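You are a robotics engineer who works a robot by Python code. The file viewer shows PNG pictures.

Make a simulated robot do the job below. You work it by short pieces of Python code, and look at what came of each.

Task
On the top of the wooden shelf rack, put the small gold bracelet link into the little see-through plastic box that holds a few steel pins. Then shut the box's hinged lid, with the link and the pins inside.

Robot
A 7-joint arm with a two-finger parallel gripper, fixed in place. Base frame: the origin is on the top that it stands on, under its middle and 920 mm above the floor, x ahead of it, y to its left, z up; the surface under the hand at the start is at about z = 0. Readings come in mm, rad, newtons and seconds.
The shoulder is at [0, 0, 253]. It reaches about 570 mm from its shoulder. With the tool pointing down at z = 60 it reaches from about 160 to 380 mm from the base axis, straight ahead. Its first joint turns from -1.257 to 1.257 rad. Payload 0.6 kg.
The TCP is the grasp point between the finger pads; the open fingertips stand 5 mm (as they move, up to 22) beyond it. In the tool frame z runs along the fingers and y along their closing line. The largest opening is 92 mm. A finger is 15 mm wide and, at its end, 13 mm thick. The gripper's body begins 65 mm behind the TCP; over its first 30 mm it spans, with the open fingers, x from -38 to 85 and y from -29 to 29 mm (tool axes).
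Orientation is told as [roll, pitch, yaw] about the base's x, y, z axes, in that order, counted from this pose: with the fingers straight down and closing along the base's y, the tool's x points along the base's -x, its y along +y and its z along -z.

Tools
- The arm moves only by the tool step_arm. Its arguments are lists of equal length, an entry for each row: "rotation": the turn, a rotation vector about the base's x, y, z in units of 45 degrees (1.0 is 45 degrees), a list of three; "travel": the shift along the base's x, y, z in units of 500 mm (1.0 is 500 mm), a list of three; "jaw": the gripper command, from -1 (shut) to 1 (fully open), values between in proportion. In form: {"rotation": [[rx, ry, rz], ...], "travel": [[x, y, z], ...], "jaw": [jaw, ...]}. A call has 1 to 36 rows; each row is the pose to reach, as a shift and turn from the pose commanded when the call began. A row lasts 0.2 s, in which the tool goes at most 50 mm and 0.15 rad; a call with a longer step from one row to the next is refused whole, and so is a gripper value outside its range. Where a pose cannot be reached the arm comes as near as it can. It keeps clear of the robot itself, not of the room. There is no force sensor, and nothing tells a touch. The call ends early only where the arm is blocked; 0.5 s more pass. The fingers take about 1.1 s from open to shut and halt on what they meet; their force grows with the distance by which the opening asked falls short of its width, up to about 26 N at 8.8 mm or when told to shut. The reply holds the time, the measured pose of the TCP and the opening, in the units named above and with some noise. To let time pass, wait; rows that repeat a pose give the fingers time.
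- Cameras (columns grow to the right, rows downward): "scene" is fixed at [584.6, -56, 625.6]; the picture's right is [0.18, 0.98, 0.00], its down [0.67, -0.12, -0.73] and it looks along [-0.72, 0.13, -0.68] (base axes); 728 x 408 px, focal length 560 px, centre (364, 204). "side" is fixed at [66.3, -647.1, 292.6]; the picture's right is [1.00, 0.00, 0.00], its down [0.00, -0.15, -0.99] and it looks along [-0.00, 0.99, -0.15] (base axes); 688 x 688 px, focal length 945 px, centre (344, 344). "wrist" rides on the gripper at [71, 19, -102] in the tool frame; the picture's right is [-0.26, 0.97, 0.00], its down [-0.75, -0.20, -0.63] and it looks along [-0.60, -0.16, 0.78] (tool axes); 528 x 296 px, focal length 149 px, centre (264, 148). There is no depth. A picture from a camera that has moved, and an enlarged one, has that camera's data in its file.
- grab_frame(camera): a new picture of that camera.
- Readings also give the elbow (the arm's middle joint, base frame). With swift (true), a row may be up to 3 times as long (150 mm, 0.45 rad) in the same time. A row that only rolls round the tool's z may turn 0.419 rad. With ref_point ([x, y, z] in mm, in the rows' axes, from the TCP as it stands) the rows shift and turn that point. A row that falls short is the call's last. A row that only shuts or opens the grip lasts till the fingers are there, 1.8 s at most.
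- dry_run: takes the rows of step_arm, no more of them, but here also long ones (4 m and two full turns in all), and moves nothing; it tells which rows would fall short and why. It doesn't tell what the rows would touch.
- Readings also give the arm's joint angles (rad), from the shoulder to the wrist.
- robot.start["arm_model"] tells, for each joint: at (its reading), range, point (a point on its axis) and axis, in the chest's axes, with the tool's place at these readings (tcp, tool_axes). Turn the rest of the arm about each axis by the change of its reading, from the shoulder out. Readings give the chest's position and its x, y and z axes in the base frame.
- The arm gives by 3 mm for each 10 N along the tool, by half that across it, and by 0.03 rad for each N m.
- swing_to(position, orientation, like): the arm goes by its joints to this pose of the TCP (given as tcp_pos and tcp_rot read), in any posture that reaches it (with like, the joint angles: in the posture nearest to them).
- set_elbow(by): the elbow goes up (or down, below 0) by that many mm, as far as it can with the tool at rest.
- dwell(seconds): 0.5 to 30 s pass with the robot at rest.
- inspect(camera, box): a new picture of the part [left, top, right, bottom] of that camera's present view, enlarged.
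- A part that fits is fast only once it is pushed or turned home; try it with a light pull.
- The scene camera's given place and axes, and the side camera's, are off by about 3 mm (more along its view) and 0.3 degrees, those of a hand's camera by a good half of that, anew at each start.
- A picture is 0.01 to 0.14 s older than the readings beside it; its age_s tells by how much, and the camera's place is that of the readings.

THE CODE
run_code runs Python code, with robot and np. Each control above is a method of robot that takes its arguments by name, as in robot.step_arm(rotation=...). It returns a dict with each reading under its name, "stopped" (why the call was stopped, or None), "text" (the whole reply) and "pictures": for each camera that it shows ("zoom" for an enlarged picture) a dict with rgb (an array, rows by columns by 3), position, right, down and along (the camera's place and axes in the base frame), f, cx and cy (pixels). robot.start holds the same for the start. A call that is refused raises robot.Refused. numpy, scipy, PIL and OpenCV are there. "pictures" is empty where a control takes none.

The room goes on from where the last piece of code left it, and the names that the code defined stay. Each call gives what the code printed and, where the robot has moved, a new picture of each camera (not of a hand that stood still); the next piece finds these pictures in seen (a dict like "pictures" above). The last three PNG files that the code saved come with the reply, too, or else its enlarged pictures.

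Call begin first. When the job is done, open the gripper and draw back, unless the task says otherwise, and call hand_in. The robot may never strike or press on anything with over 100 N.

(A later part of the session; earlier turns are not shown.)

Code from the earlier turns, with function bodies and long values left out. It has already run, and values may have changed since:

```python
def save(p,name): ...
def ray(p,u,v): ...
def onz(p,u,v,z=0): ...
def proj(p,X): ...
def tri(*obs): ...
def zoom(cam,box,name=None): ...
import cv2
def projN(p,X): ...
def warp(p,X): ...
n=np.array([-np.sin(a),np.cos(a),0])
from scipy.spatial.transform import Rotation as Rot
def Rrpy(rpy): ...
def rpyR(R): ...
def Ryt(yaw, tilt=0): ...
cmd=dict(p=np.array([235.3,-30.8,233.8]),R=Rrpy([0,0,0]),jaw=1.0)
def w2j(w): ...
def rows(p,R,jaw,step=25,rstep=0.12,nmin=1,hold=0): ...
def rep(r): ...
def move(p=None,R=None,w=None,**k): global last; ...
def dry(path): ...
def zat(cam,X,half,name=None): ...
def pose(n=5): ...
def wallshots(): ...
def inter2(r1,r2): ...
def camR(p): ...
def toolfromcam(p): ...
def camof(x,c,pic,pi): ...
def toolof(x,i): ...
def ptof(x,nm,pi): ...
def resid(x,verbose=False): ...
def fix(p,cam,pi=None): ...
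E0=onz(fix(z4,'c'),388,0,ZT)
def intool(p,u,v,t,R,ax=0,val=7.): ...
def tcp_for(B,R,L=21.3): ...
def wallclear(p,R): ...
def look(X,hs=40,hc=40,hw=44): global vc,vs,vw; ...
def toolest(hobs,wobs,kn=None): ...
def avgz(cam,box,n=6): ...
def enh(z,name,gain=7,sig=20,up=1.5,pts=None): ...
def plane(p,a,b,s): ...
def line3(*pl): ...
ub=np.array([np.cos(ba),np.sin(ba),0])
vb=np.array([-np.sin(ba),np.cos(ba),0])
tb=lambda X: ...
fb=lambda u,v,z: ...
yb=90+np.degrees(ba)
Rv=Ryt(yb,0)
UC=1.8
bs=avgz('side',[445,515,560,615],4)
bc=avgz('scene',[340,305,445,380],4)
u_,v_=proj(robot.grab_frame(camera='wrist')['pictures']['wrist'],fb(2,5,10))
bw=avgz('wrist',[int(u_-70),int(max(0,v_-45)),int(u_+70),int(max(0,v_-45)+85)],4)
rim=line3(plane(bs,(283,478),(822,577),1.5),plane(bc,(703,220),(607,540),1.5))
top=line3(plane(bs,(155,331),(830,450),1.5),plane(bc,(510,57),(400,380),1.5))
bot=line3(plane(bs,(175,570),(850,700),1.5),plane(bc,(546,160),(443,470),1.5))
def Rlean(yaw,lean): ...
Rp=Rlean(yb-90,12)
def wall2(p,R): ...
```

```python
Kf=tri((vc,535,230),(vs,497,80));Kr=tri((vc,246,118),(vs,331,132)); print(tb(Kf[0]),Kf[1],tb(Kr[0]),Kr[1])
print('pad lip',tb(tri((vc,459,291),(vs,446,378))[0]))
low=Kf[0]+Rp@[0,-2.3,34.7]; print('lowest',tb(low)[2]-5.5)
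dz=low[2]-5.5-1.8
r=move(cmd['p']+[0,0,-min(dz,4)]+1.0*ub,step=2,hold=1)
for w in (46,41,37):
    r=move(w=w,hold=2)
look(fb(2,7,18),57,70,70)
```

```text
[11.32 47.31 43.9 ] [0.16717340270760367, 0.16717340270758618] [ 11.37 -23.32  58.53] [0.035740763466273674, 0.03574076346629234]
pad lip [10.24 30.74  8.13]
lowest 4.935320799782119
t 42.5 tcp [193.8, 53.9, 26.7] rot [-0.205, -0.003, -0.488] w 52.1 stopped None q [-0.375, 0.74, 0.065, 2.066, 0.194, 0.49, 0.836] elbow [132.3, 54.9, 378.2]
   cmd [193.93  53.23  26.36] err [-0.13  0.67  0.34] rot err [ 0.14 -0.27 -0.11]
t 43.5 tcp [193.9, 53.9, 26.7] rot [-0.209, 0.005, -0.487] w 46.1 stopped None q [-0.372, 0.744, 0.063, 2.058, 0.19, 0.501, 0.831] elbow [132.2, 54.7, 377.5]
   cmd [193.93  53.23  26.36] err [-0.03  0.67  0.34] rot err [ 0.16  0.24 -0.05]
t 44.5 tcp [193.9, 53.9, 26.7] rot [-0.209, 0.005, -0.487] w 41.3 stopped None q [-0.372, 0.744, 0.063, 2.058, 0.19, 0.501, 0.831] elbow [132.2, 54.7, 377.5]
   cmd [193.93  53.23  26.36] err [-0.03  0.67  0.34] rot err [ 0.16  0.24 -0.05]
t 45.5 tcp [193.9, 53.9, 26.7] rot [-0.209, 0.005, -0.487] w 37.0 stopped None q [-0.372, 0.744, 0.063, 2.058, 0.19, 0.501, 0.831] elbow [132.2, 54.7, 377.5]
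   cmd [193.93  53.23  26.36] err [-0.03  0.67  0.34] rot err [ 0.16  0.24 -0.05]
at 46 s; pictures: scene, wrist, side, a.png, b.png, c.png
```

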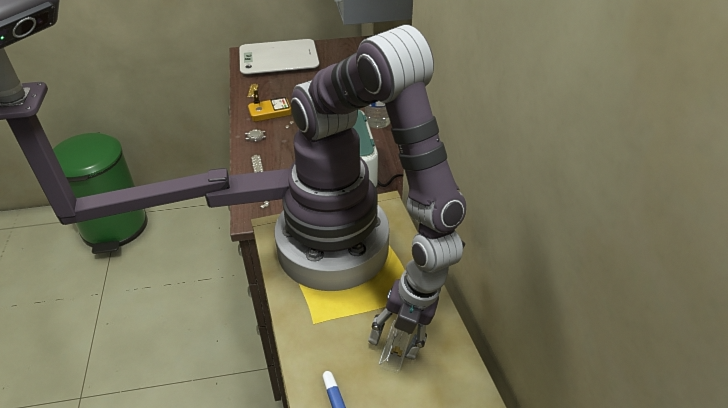

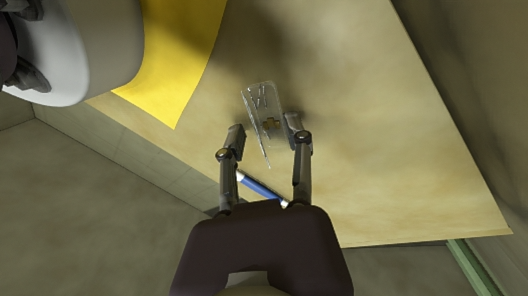

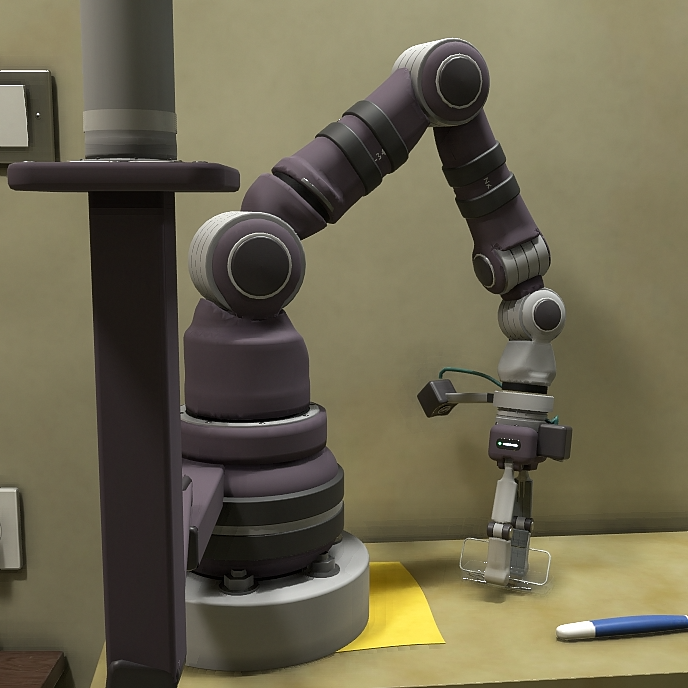

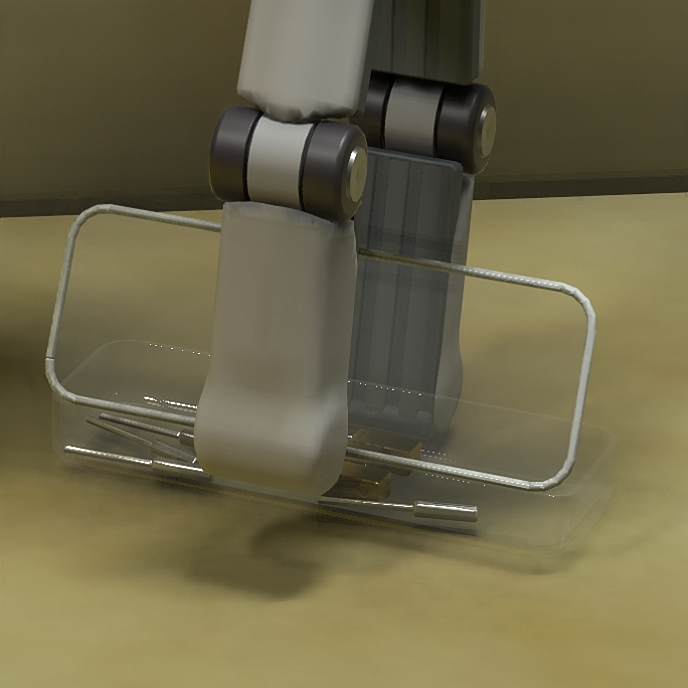

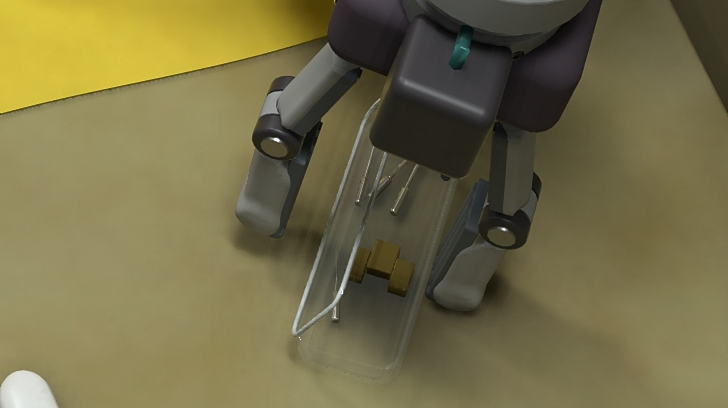

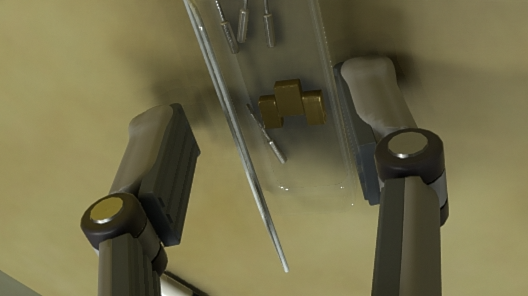

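```python
top=line3(plane(vs,(110,208),(565,286),1),plane(vc,(380,180),(343,292),1))
bot=line3(plane(vs,(80,401),(535,486),1),plane(vc,(362,122),(296,326),1))
for nm,l in dict(top=top,bot=bot).items(): print(nm,tb(l[0]),np.degrees(np.arctan2(l[1][1],l[1][0])))
d=tb(top[0])-tb(bot[0]); print(np.degrees(np.arctan2(d[2],d[1])),np.hypot(d[1],d[2]))
r=robot.dwell(seconds=2)
look(fb(2,7,18),57,70,70)
```

```text
top [-0.06  7.49 32.21] -28.0545360395632
bot [ 0.04 -4.39 10.19] -27.300523221904424
61.66997878724539 25.01544468299993
at 48 s; pictures: scene, wrist, side, a.png, b.png, c.png
```

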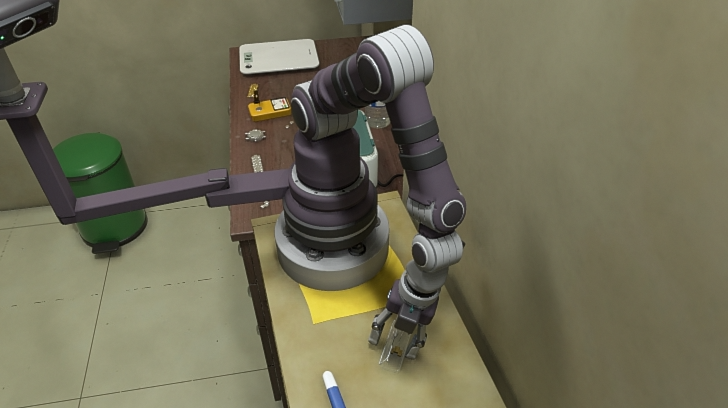

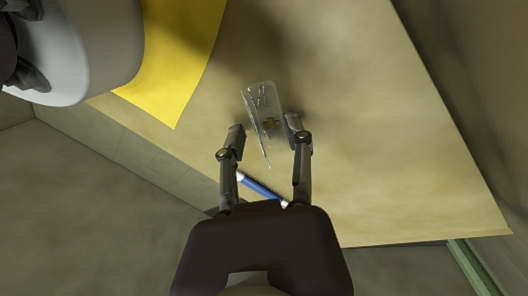

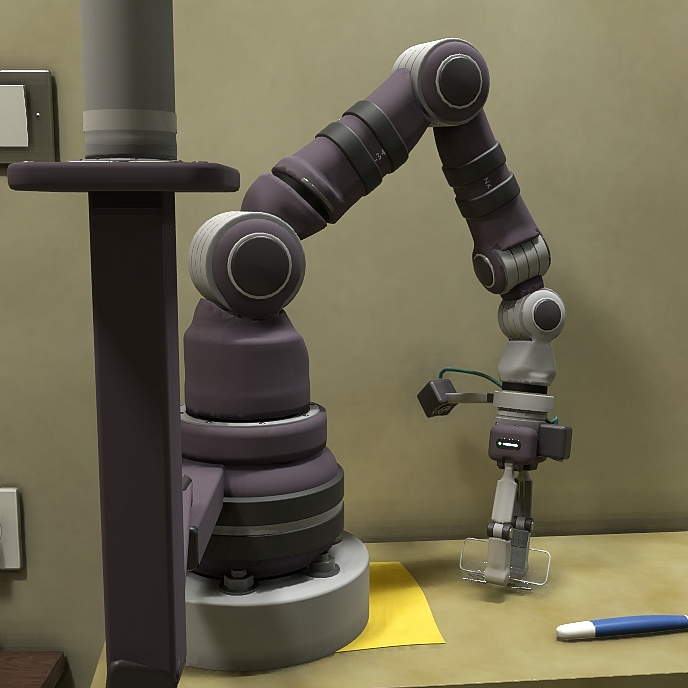

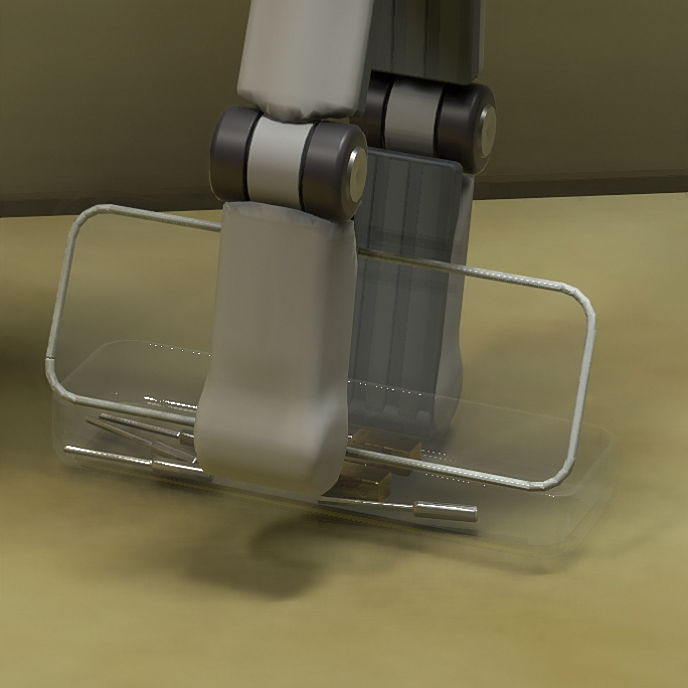

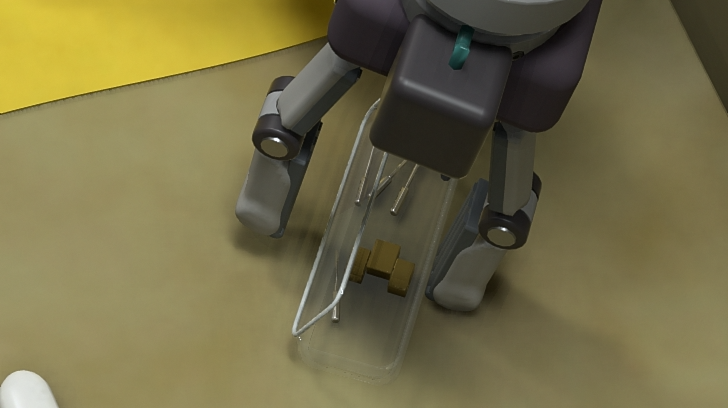

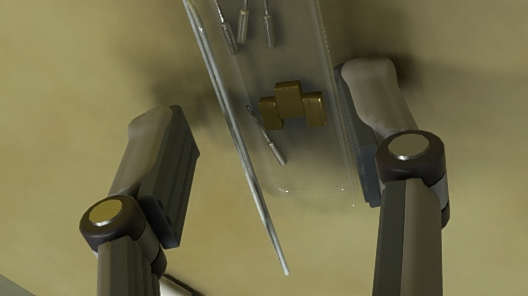

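```python
r=move(w=44,hold=2)
r=move(cmd['p']+[0,0,45],step=8)
r=move(tcp_for(fb(UC,4,55),Rv),Rv,step=10)
r=move(w=0,hold=3)
r=move(tcp_for(fb(UC,4,36.5),Rv),Rv,step=5,hold=2)
print(tb(np.array(last['tcp_pos'])+21.3*Rv[:,2]))
look(fb(2,7,20),57,60,60)
```

```text
t 48.5 tcp [193.9, 53.9, 26.7] rot [-0.209, 0.005, -0.487] w 44.2 stopped None q [-0.372, 0.744, 0.063, 2.058, 0.19, 0.501, 0.831] elbow [132.2, 54.7, 377.5]
   cmd [193.93  53.23  26.36] err [-0.03  0.67  0.34] rot err [ 0.16  0.24 -0.05]
t 50.2 tcp [192.8, 53.2, 70.5] rot [-0.209, 0.005, -0.487] w 44.2 stopped None q [-0.372, 0.539, 0.068, 2.094, 0.199, 0.668, 0.808] elbow [106.1, 43.0, 405.9]
   cmd [193.93  53.23  71.36] err [-1.13 -0.03 -0.86] rot err [ 0.16  0.24 -0.05]
t 53.5 tcp [192.2, 50.5, 75.6] rot [0.003, 0.0, 1.082] w 44.2 stopped None q [-0.298, 0.391, -0.051, 2.286, -0.024, 0.466, -0.82] elbow [88.5, 25.4, 420.3]
   cmd [191.46  50.7   76.3 ] err [ 0.74 -0.2  -0.7 ] rot err [ 0.08  0.15 -0.15]
t 55.5 tcp [192.2, 50.5, 75.5] rot [0.003, 0.0, 1.082] w 0.4 stopped None q [-0.298, 0.391, -0.051, 2.286, -0.024, 0.466, -0.82] elbow [88.5, 25.4, 420.3]
   cmd [191.46  50.7   76.3 ] err [ 0.74 -0.2  -0.8 ] rot err [ 0.08  0.15 -0.15]
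t 56.8 tcp [192.6, 50.0, 57.0] rot [0.003, 0.0, 1.082] w 0.4 stopped None q [-0.291, 0.487, -0.051, 2.288, -0.028, 0.37, -0.824] elbow [108.0, 29.4, 411.1]
   cmd [191.46  50.7   57.8 ] err [ 1.14 -0.7  -0.8 ] rot err [ 0.08  0.15 -0.15]
[ 3.13  3.92 35.7 ]
at 57 s; pictures: scene, wrist, side, a.png, b.png, c.png
```

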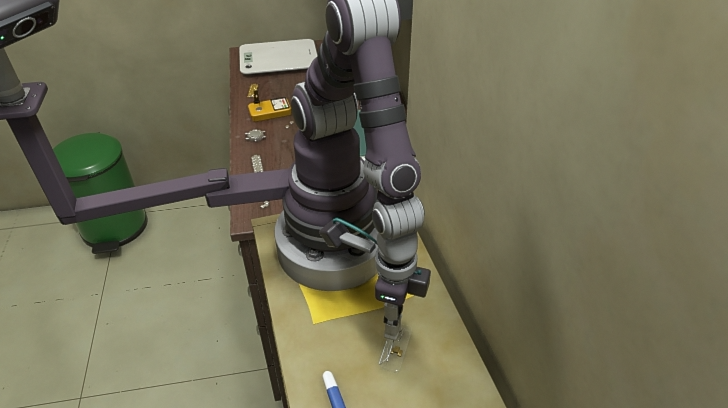

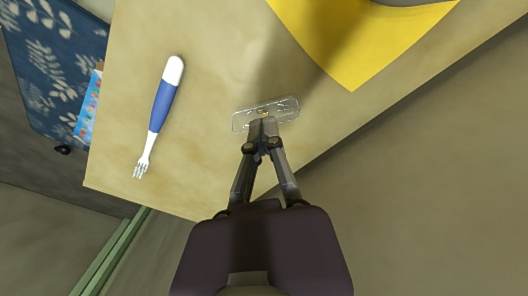

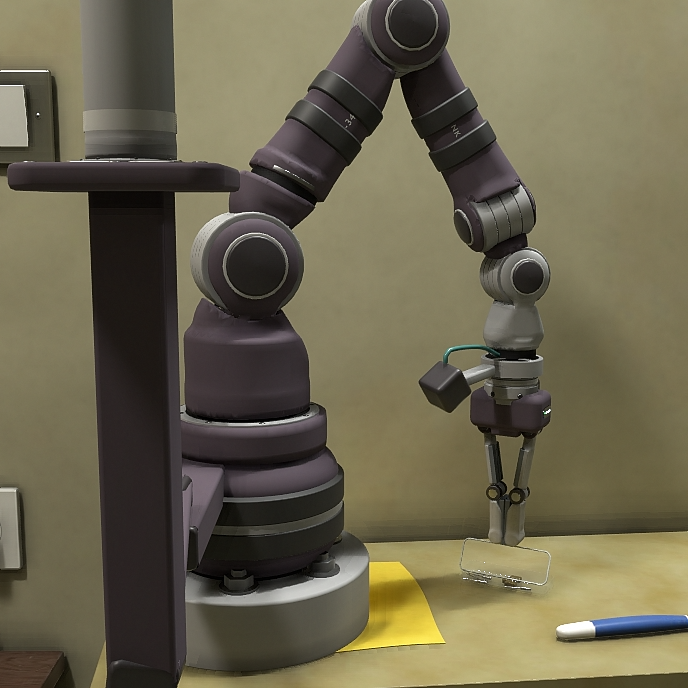

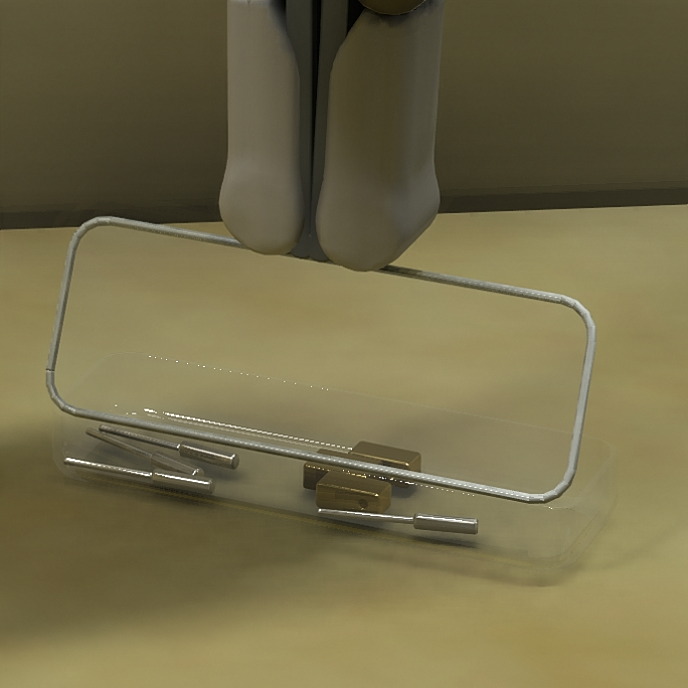

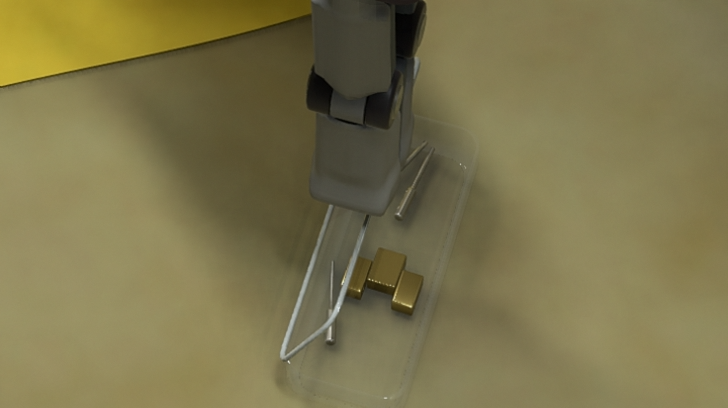

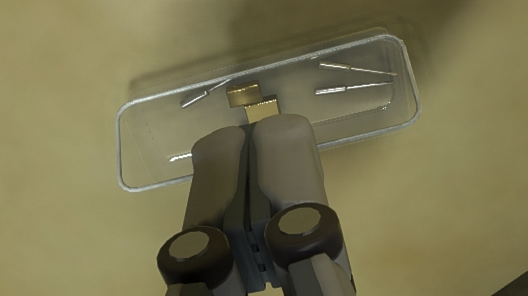

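```python
def path(pts,hold=1):
    global last
    pts=list(pts)+[pts[-1]]*hold
    r=robot.step_arm(rotation=[[0,0,0]]*len(pts),travel=[((np.array(p)-cmd['p'])/500).tolist() for p in pts],jaw=[cmd['jaw']]*len(pts))
    cmd['p']=np.array(pts[-1]); last=r; rep(r); print('tip',tb(np.array(r['tcp_pos'])+21.3*cmd['R'][:,2]),'cmd',tb(cmd['p']+21.3*cmd['R'][:,2]))
    return r
def arc(th): 
    th=np.radians(th); return tcp_for(fb(UC-0.5,-3.3+25.1*np.cos(th)-3.5,9.5+25.1*np.sin(th)+1.5),Rv)
r=path([arc(t_) for t_ in np.arange(70,24,-3)],hold=2)
look(fb(2,10,15),57,60,60)
```

```text
t 60.5 tcp [197.9, 63.0, 42.2] rot [0.003, 0.0, 1.082] w 0.4 stopped None q [-0.323, 0.586, -0.024, 2.224, -0.017, 0.333, -0.775] elbow [119.5, 38.0, 398.3]
tip [ 1.75 17.89 20.9 ] cmd [ 1.3  15.95 21.61]
at 61 s; pictures: scene, wrist, side, a.png, b.png, c.png
```

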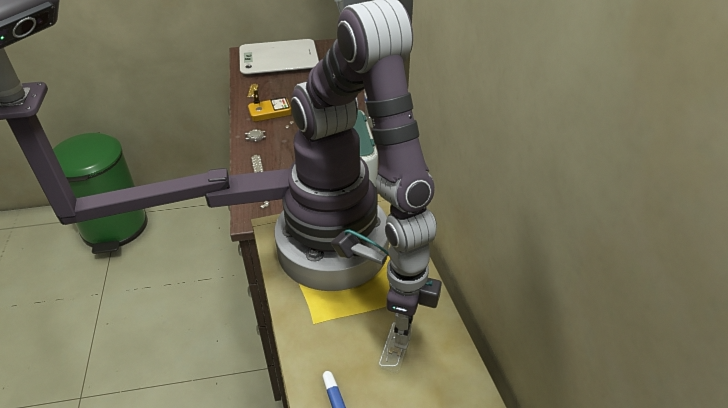

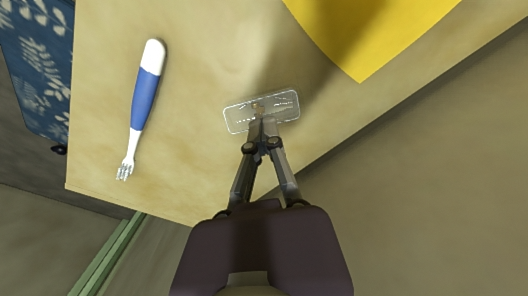

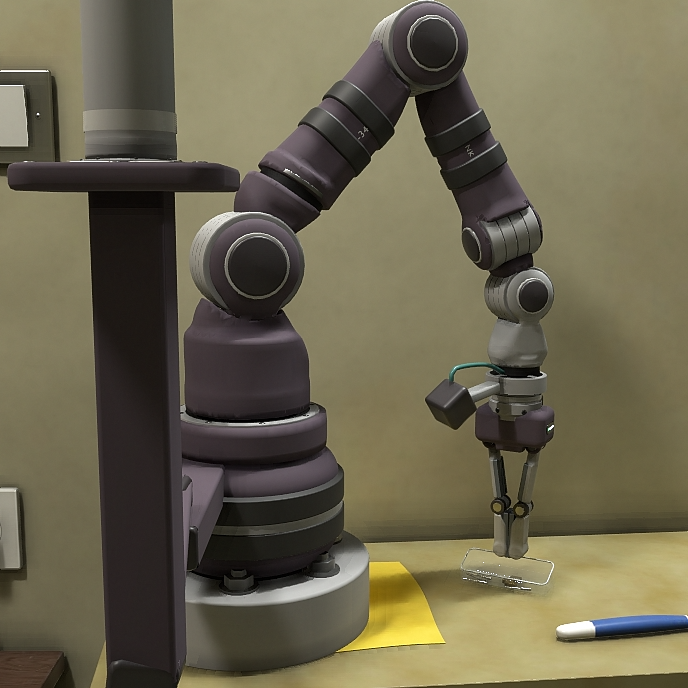

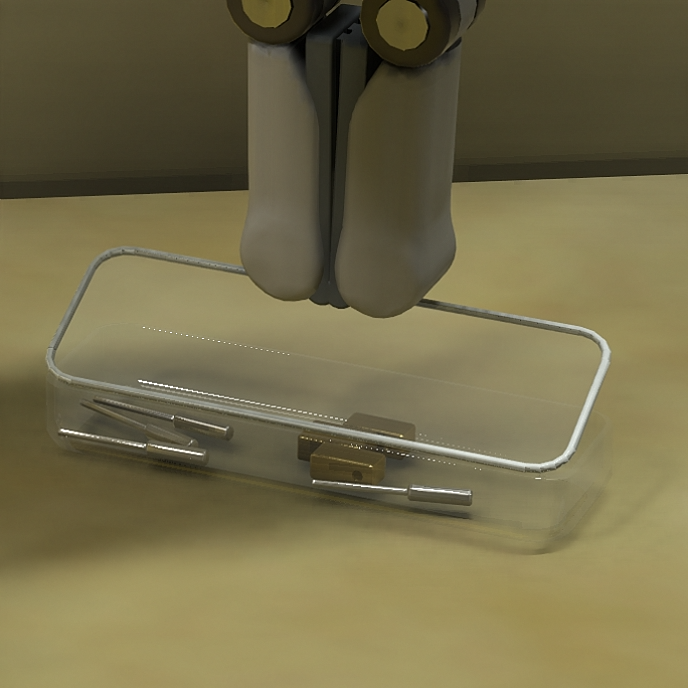

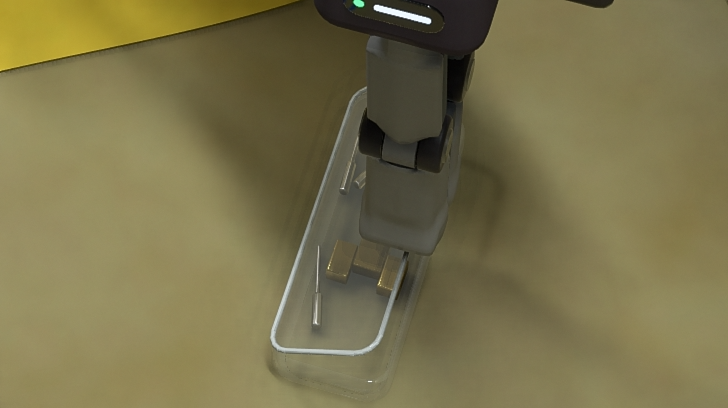

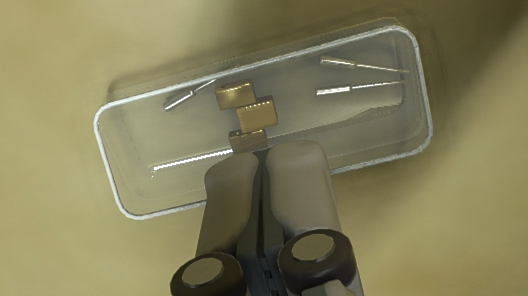

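```python
r=path([tcp_for(fb(UC-0.5,v_,z_),Rv) for v_,z_ in [(16.3,20.3),(16.6,19),(16.9,17.7),(17.1,16.4),(17.2,15.1),(17.3,13.8),(17.3,12.6)]],hold=2)
look(fb(2,10,15),57,60,60)
```

```text
t 62.4 tcp [196.9, 63.7, 33.0] rot [0.003, 0.0, 1.082] w 0.4 stopped None q [-0.323, 0.634, -0.023, 2.213, -0.016, 0.298, -0.771] elbow [125.7, 38.7, 391.8]
tip [ 0.53 18.04 11.7 ] cmd [ 1.3 17.3 12.6]
at 62 s; pictures: scene, wrist, side, a.png, b.png, c.png
```

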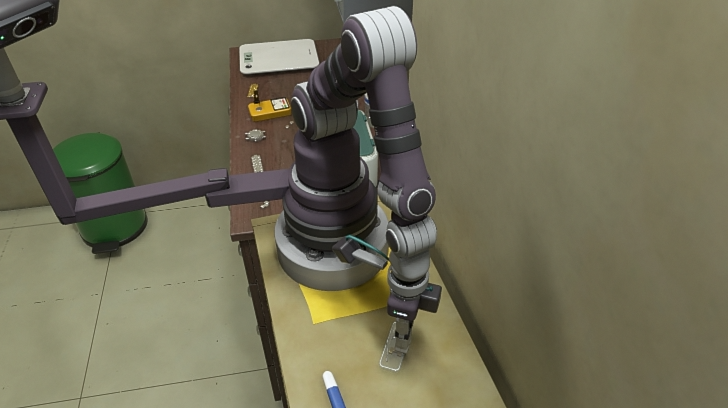

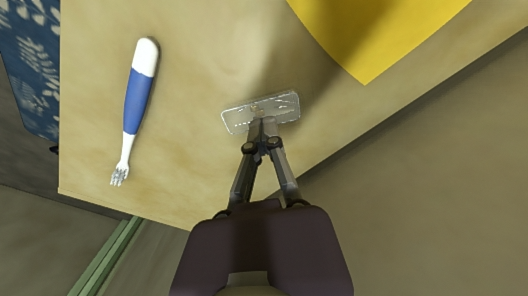

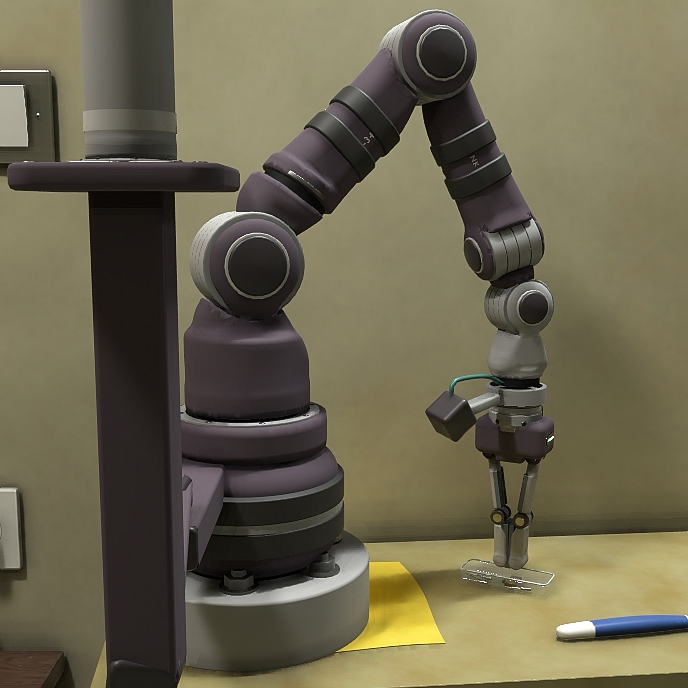

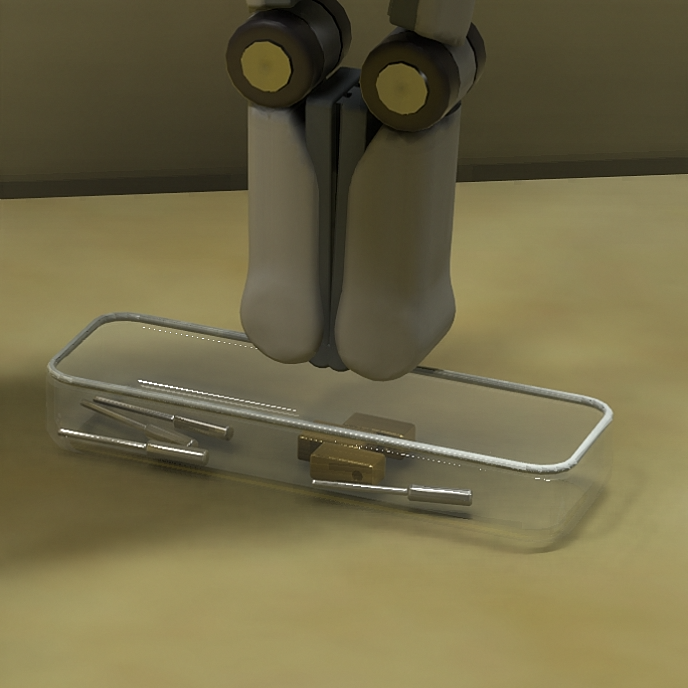

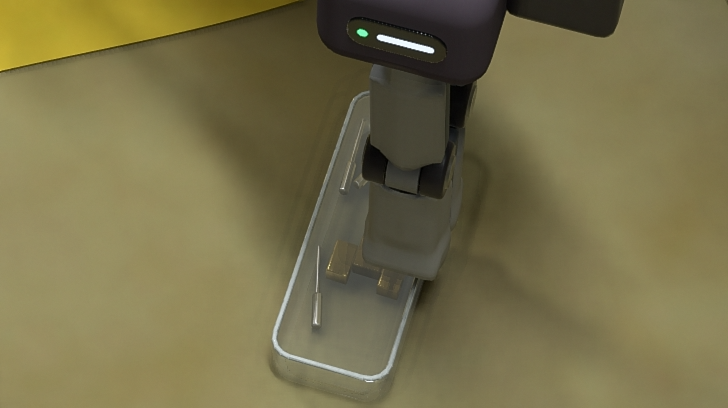

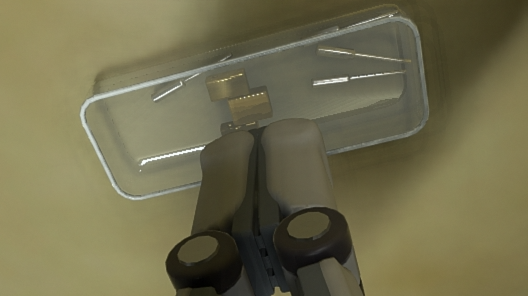

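```python
BOXS=[450,520,564,634]
def beads(z):
    I=np.array(z['rgb'],float); g=I[...,2]
    out=[]
    for (u0,u1,a,b) in [(170,210,(150,(318)),(560,396)),(480,540,(150,318),(560,396)),(120,200,(80,383),(530,466)),(440,500,(80,383),(530,466))]:
        pass
    return out
def track(ref,cur,box):
    A=np.array(ref['rgb'],np.float32)[...,2];B=np.array(cur['rgb'],np.float32)[...,2]
    x0,y0,x1,y1=box; T_=A[y0:y1,x0:x1]; m=25
    Rr=cv2.matchTemplate(B[max(y0-m,0):y1+m,x0-m:x1+m],T_,cv2.TM_CCOEFF_NORMED); j,i=np.unravel_index(Rr.argmax(),Rr.shape)
    def sp(a,b,c): return 0.5*(a-c)/(a-2*b+c)
    return np.array([i-m+sp(*Rr[j,i-1:i+2]), j-min(m,y0)+sp(*Rr[j-1:j+2,i])])/7.4
def snap(name=None): return zat('side',fb(2,10,13),57,name)
ref=snap()
def status(name=None):
    cur=snap(name)
    print('  front-right',track(ref,cur,(575,388,625,430)),'front-left',track(ref,cur,(92,305,140,322)),'hinge',track(ref,cur,(520,455,585,478)),'pin',track(ref,cur,(400,482,480,510)),'finger',track(ref,cur,(370,55,435,125)))
    return cur
top=line3(plane(vs,(130,316),(580,400),1),plane(vc,(415,292),(390,362),1))
bot=line3(plane(vs,(80,383),(530,467),1),plane(vc,(349,112),(277,335),1))
print(tb(top[0]),tb(bot[0]))
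for z_ in (11.8,11.0,10.2,9.4):
    path([tcp_for(fb(UC-0.5,17.3,z_),Rv)],hold=2); cur=status('a.png')
```

```text
[ 0.89 22.    9.59] [ 0.03 -3.58  9.98]
t 63.1 tcp [196.9, 63.7, 33.1] rot [0.003, 0.0, 1.082] w 0.4 stopped None q [-0.323, 0.634, -0.023, 2.213, -0.016, 0.298, -0.771] elbow [125.7, 38.7, 391.8]
tip [ 0.53 18.04 11.8 ] cmd [ 1.3 17.3 11.8]
  front-right [0. 0.] front-left [-0.   -0.01] hinge [-0. -0.] pin [-0.  0.] finger [-0.   -0.02]
t 63.9 tcp [197.0, 63.1, 33.0] rot [0.003, 0.0, 1.082] w 0.4 stopped None q [-0.323, 0.637, -0.023, 2.211, -0.016, 0.295, -0.771] elbow [123.9, 41.1, 389.9]
tip [ 0.9  17.56 11.7 ] cmd [ 1.3 17.3 11. ]
  front-right [ 0. -0.] front-left [-0.01 -0.01] hinge [-0. -0.] pin [-0.  0.] finger [-0.03  0.92]
t 64.5 tcp [197.4, 63.3, 32.5] rot [0.003, 0.0, 1.082] w 0.4 stopped None q [-0.323, 0.642, -0.023, 2.211, -0.016, 0.291, -0.771] elbow [123.9, 41.1, 389.9]
tip [ 1.16 17.92 11.2 ] cmd [ 1.3 17.3 10.2]
  front-right [0.04 0.07] front-left [0.05 0.05] hinge [0.05 0.02] pin [-0.09  0.01] finger [0.   1.68]
t 65.2 tcp [197.4, 63.3, 32.4] rot [0.003, 0.0, 1.082] w 0.4 stopped None q [-0.323, 0.642, -0.023, 2.21, -0.016, 0.291, -0.771] elbow [123.9, 41.1, 389.9]
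tip [ 1.16 17.92 11.1 ] cmd [ 1.3 17.3  9.4]
  front-right [0.05 0.15] front-left [0.09 0.13] hinge [0.14 0.06] pin [0.22 0.12] finger [0.05 1.84]
at 65 s; pictures: scene, wrist, side, a.png
```

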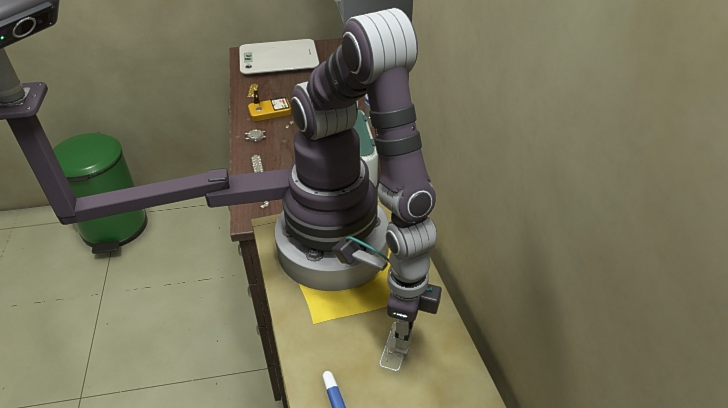

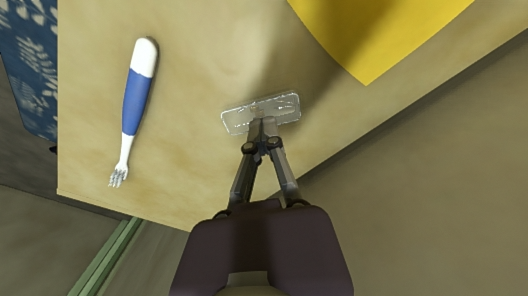

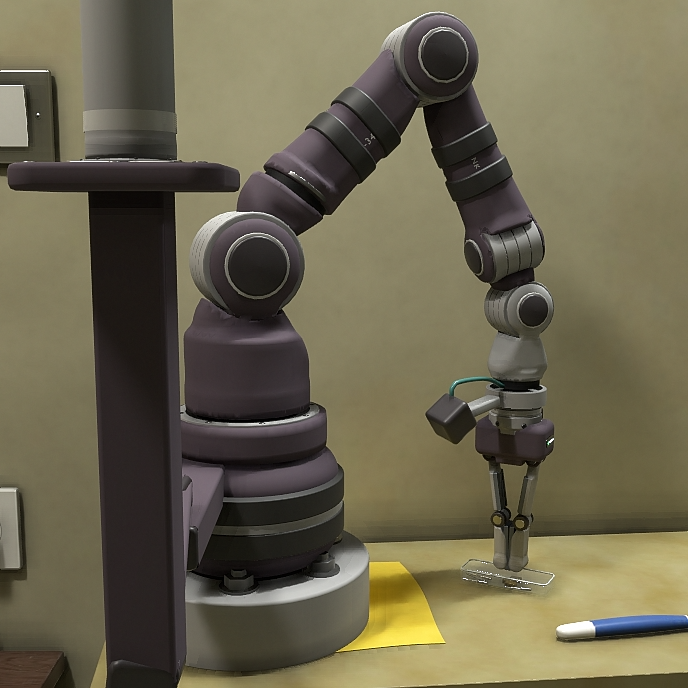

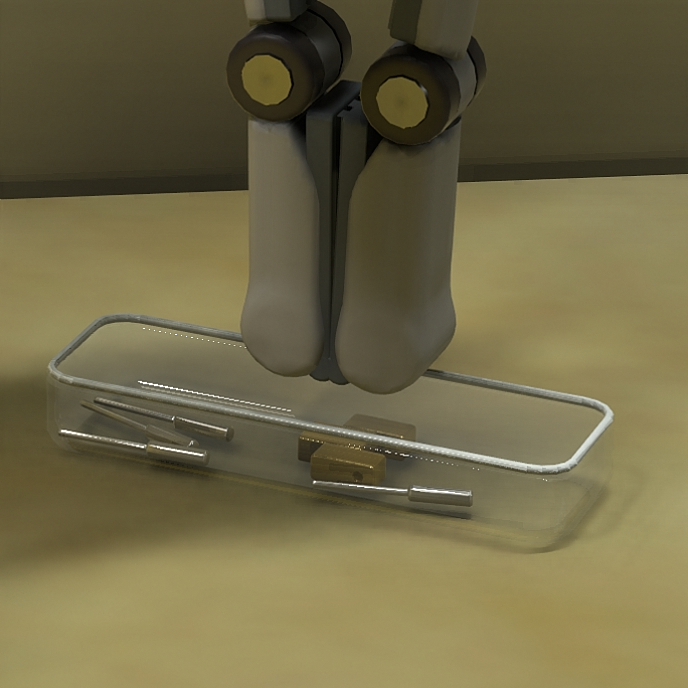

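```python
for z_ in (8.7,8.0):
    path([tcp_for(fb(UC-0.5,17.3,z_),Rv)],hold=2); cur=status()
path([tcp_for(fb(UC-0.5,17.3,z_),Rv) for z_ in (9,10,11,12,13,14)],hold=2); cur=status('a.png')
r=move(cmd['p']+[0,0,40],step=8)
r=move(fb(UC,5,110),Rv,w=60,step=12,hold=1)
cur=snap('a.png'); print(track(ref,cur,(575,388,625,430)),track(ref,cur,(92,305,140,322)),track(ref,cur,(520,455,585,478)))
bs=avgz('side',BOXS,4); bc=avgz('scene',[345,312,445,380],4)
enh(bs,'b.png',gain=5); save(bc,'c.png')
```

```text
t 65.9 tcp [197.5, 63.4, 32.1] rot [0.003, 0.0, 1.082] w 0.4 stopped None q [-0.323, 0.644, -0.021, 2.21, -0.016, 0.291, -0.771] elbow [125.2, 44.4, 389.2]
tip [ 1.2  18.05 10.8 ] cmd [ 1.3 17.3  8.7]
  front-right [0.14 0.28] front-left [0.15 0.26] hinge [0.19 0.14] pin [-0.    0.16] finger [0.14 2.03]
t 66.6 tcp [197.6, 63.4, 32.1] rot [0.003, 0.0, 1.082] w 0.4 stopped None q [-0.323, 0.644, -0.021, 2.21, -0.016, 0.291, -0.771] elbow [125.2, 44.4, 389.2]
tip [ 1.29 18.1  10.8 ] cmd [ 1.3 17.3  8. ]
  front-right [0.23 0.28] front-left [0.24 0.26] hinge [0.27 0.13] pin [0.1  0.16] finger [0.21 2.03]
t 68.3 tcp [196.4, 62.4, 35.9] rot [0.003, 0.0, 1.082] w 0.4 stopped None q [-0.323, 0.621, -0.023, 2.22, -0.017, 0.302, -0.773] elbow [119.7, 41.1, 392.0]
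tip [ 0.7  16.66 14.6 ] cmd [ 1.3 17.3 14. ]
  front-right [0.32 0.44] front-left [0.25 0.39] hinge [0.36 0.45] pin [0.08 0.44] finger [-0.44 -1.62]
t 69.8 tcp [198.0, 62.1, 75.2] rot [0.003, 0.0, 1.082] w 0.4 stopped None q [-0.323, 0.431, -0.024, 2.232, -0.014, 0.482, -0.775] elbow [94.2, 31.8, 413.6]
   cmd [197.23  62.69  75.3 ] err [ 0.77 -0.59 -0.1 ] rot err [ 0.08  0.15 -0.15]
t 71.0 tcp [191.0, 52.9, 109.5] rot [0.002, -0.001, 1.082] w 60.8 stopped None q [-0.3, 0.241, -0.044, 2.26, -0.017, 0.641, -0.815] elbow [61.8, 16.6, 432.5]
   cmd [191.93  51.58 110.  ] err [-0.93  1.32 -0.5 ] rot err [ 0.1   0.07 -0.15]
[0.29 0.44] [0.32 0.42] [0.32 0.44]
at 71 s; pictures: scene, wrist, side, a.png, b.png, c.png
```

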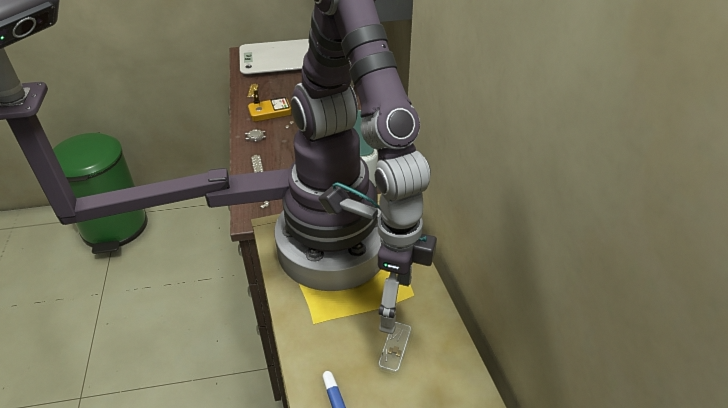

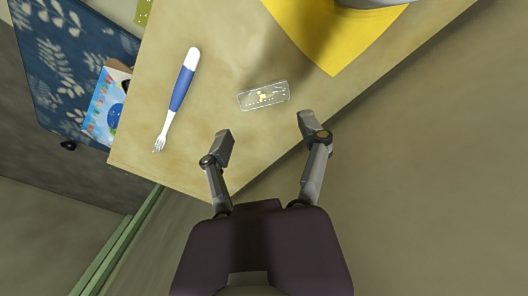

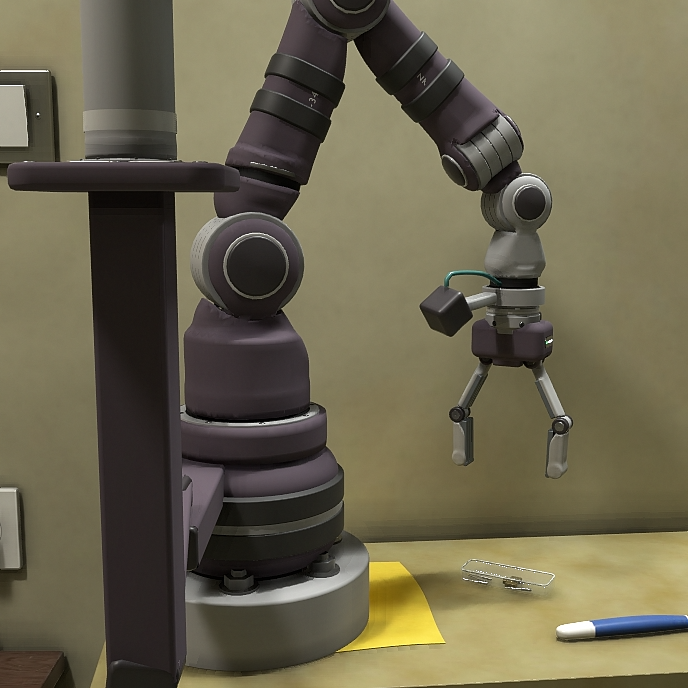

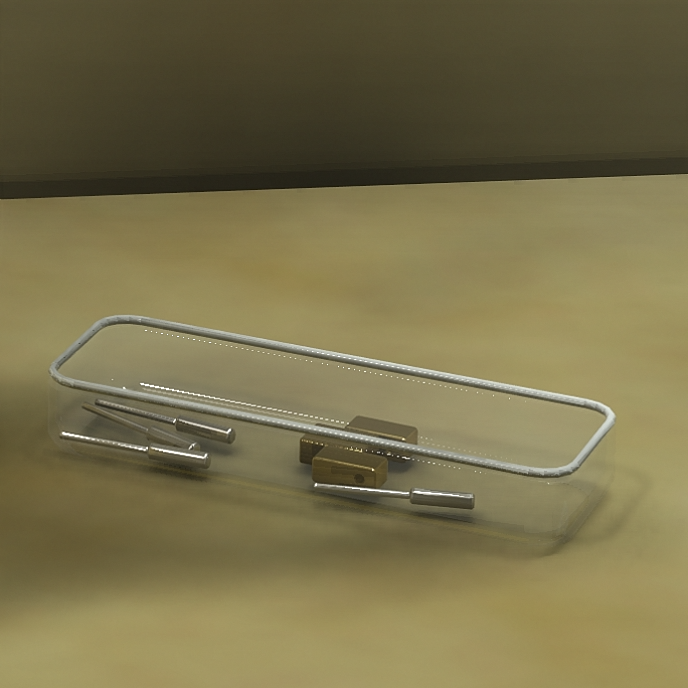

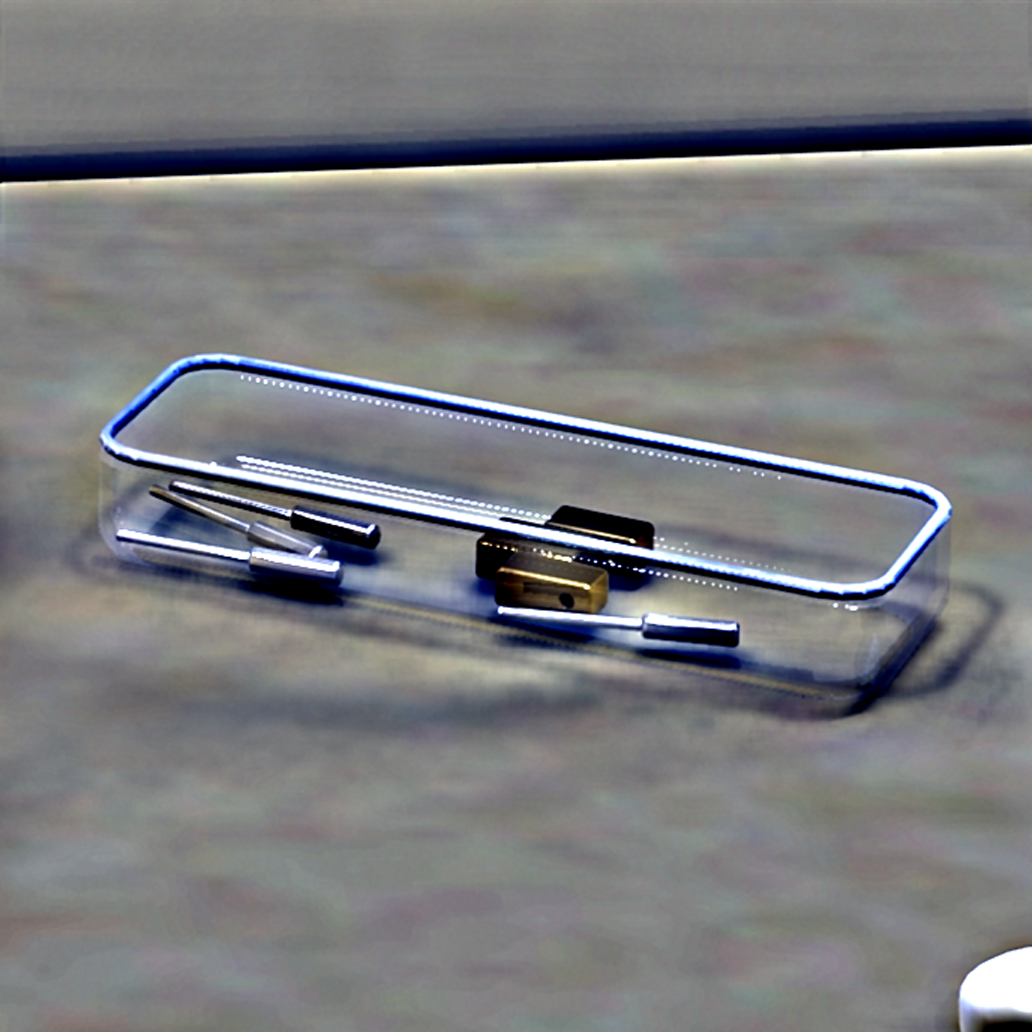

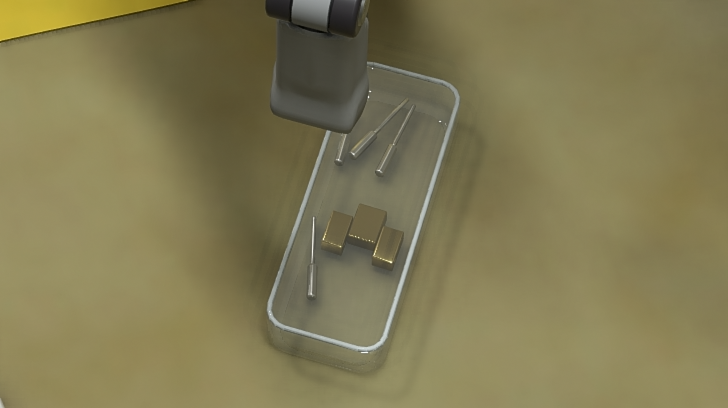

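```python
r=move([235,-20,210],Ryt(30,0),w=92,step=20,hold=1)
r=robot.dwell(seconds=4)
bs=avgz('side',BOXS,3); bc=avgz('scene',[345,312,445,380],3); save(bs,'a.png'); save(bc,'b.png')
def ridge(z,a,b,axis):
    g=np.array(z['rgb'])[...,2]; P=[]
    for f in np.linspace(0,1,30):
        u,v=(np.array(a)*(1-f)+np.array(b)*f).round().astype(int)
        s=g[v-7:v+8,u] if axis==0 else g[v,u-7:u+8]
        wgt=np.clip(s-np.median(s)-5,0,None); o=(wgt*np.arange(-7,8)).sum()/max(wgt.sum(),1e-6)
        P.append((u+.5,v+o+.5) if axis==0 else (u+o+.5,v+.5))
    P=np.array(P); c=P.mean(0); d=np.linalg.svd(P-c)[2][0]; return plane(z,c-100*d,c+100*d,1)
top=line3(ridge(bs,(170,242),(590,322),0),ridge(bc,(454,112),(388,328),1))
bot=line3(ridge(bs,(95,305),(530,392),0),ridge(bc,(340,106),(274,298),1))
a_,b_=tb(top[0]),tb(bot[0]); print(a_,b_,'lid angle',np.degrees(np.arctan2(a_[2]-b_[2],a_[1]-b_[1])),'yaw',np.degrees(np.arctan2(top[1][1],top[1][0])))
```

```text
t 72.8 tcp [234.2, -19.6, 208.8] rot [0.001, 0.005, 0.523] w 91.8 stopped None q [-0.077, 0.148, -0.192, 1.777, -0.072, 1.223, -0.569] elbow [49.3, 1.3, 437.0]
   cmd [235. -20. 210.] err [-0.8  0.4 -1.2] rot err [-0.09  0.28 -0.03]
[ 0.12 20.23 10.32] [-0.03 -4.55 10.28] lid angle 0.08299355993042896 yaw -28.19151867835898
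at 77 s; pictures: scene, wrist, side, a.png, b.png
```

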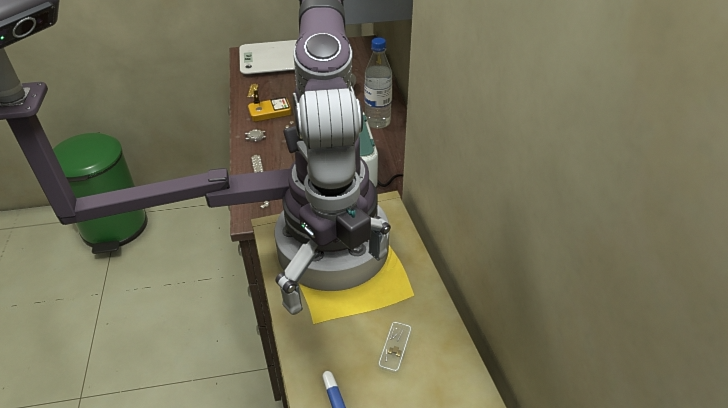

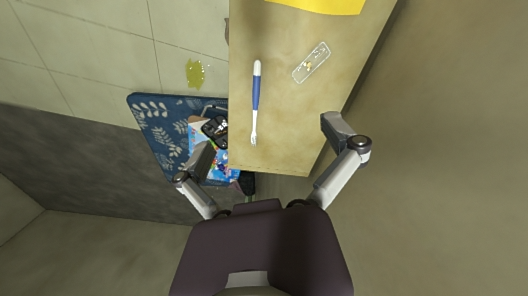

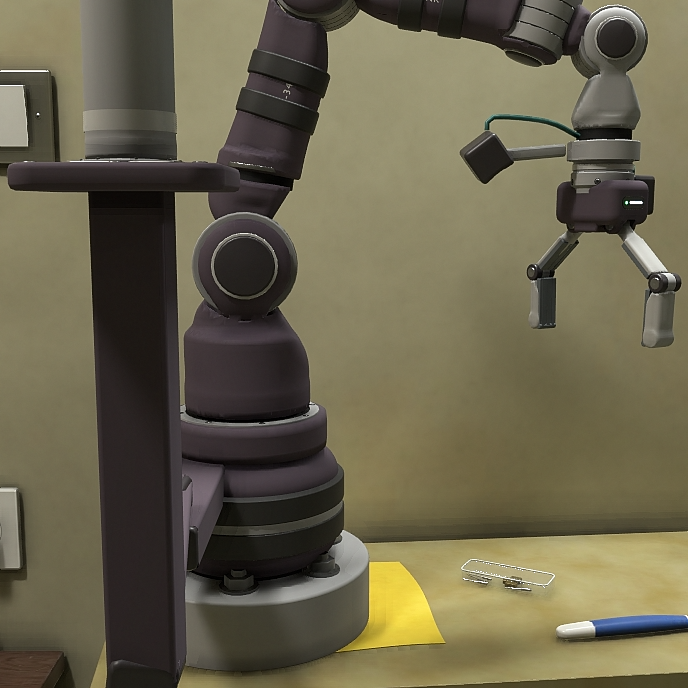

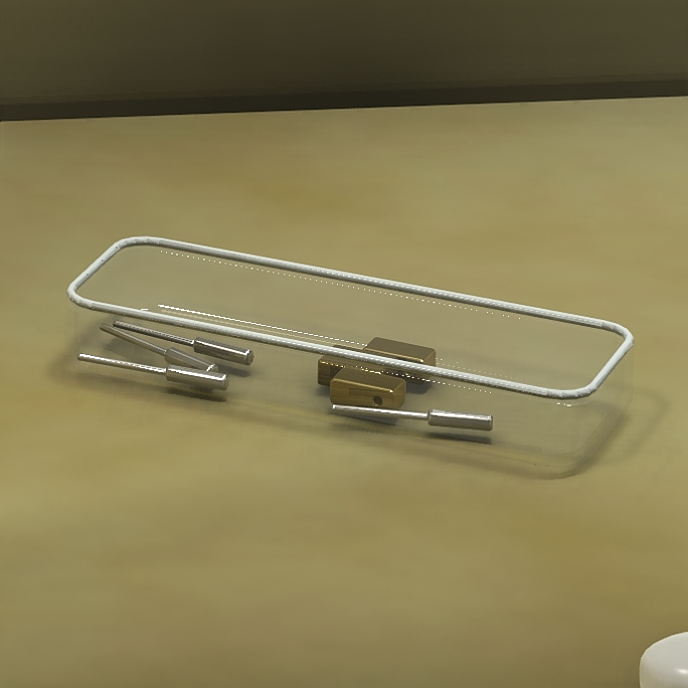

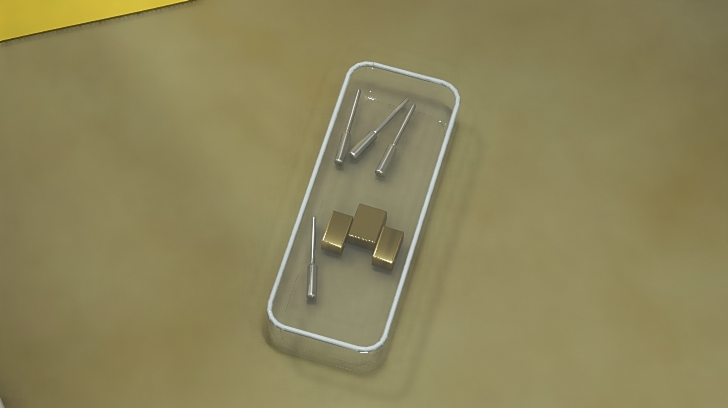

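Request:
hand_in()

```text
Handed in.
```

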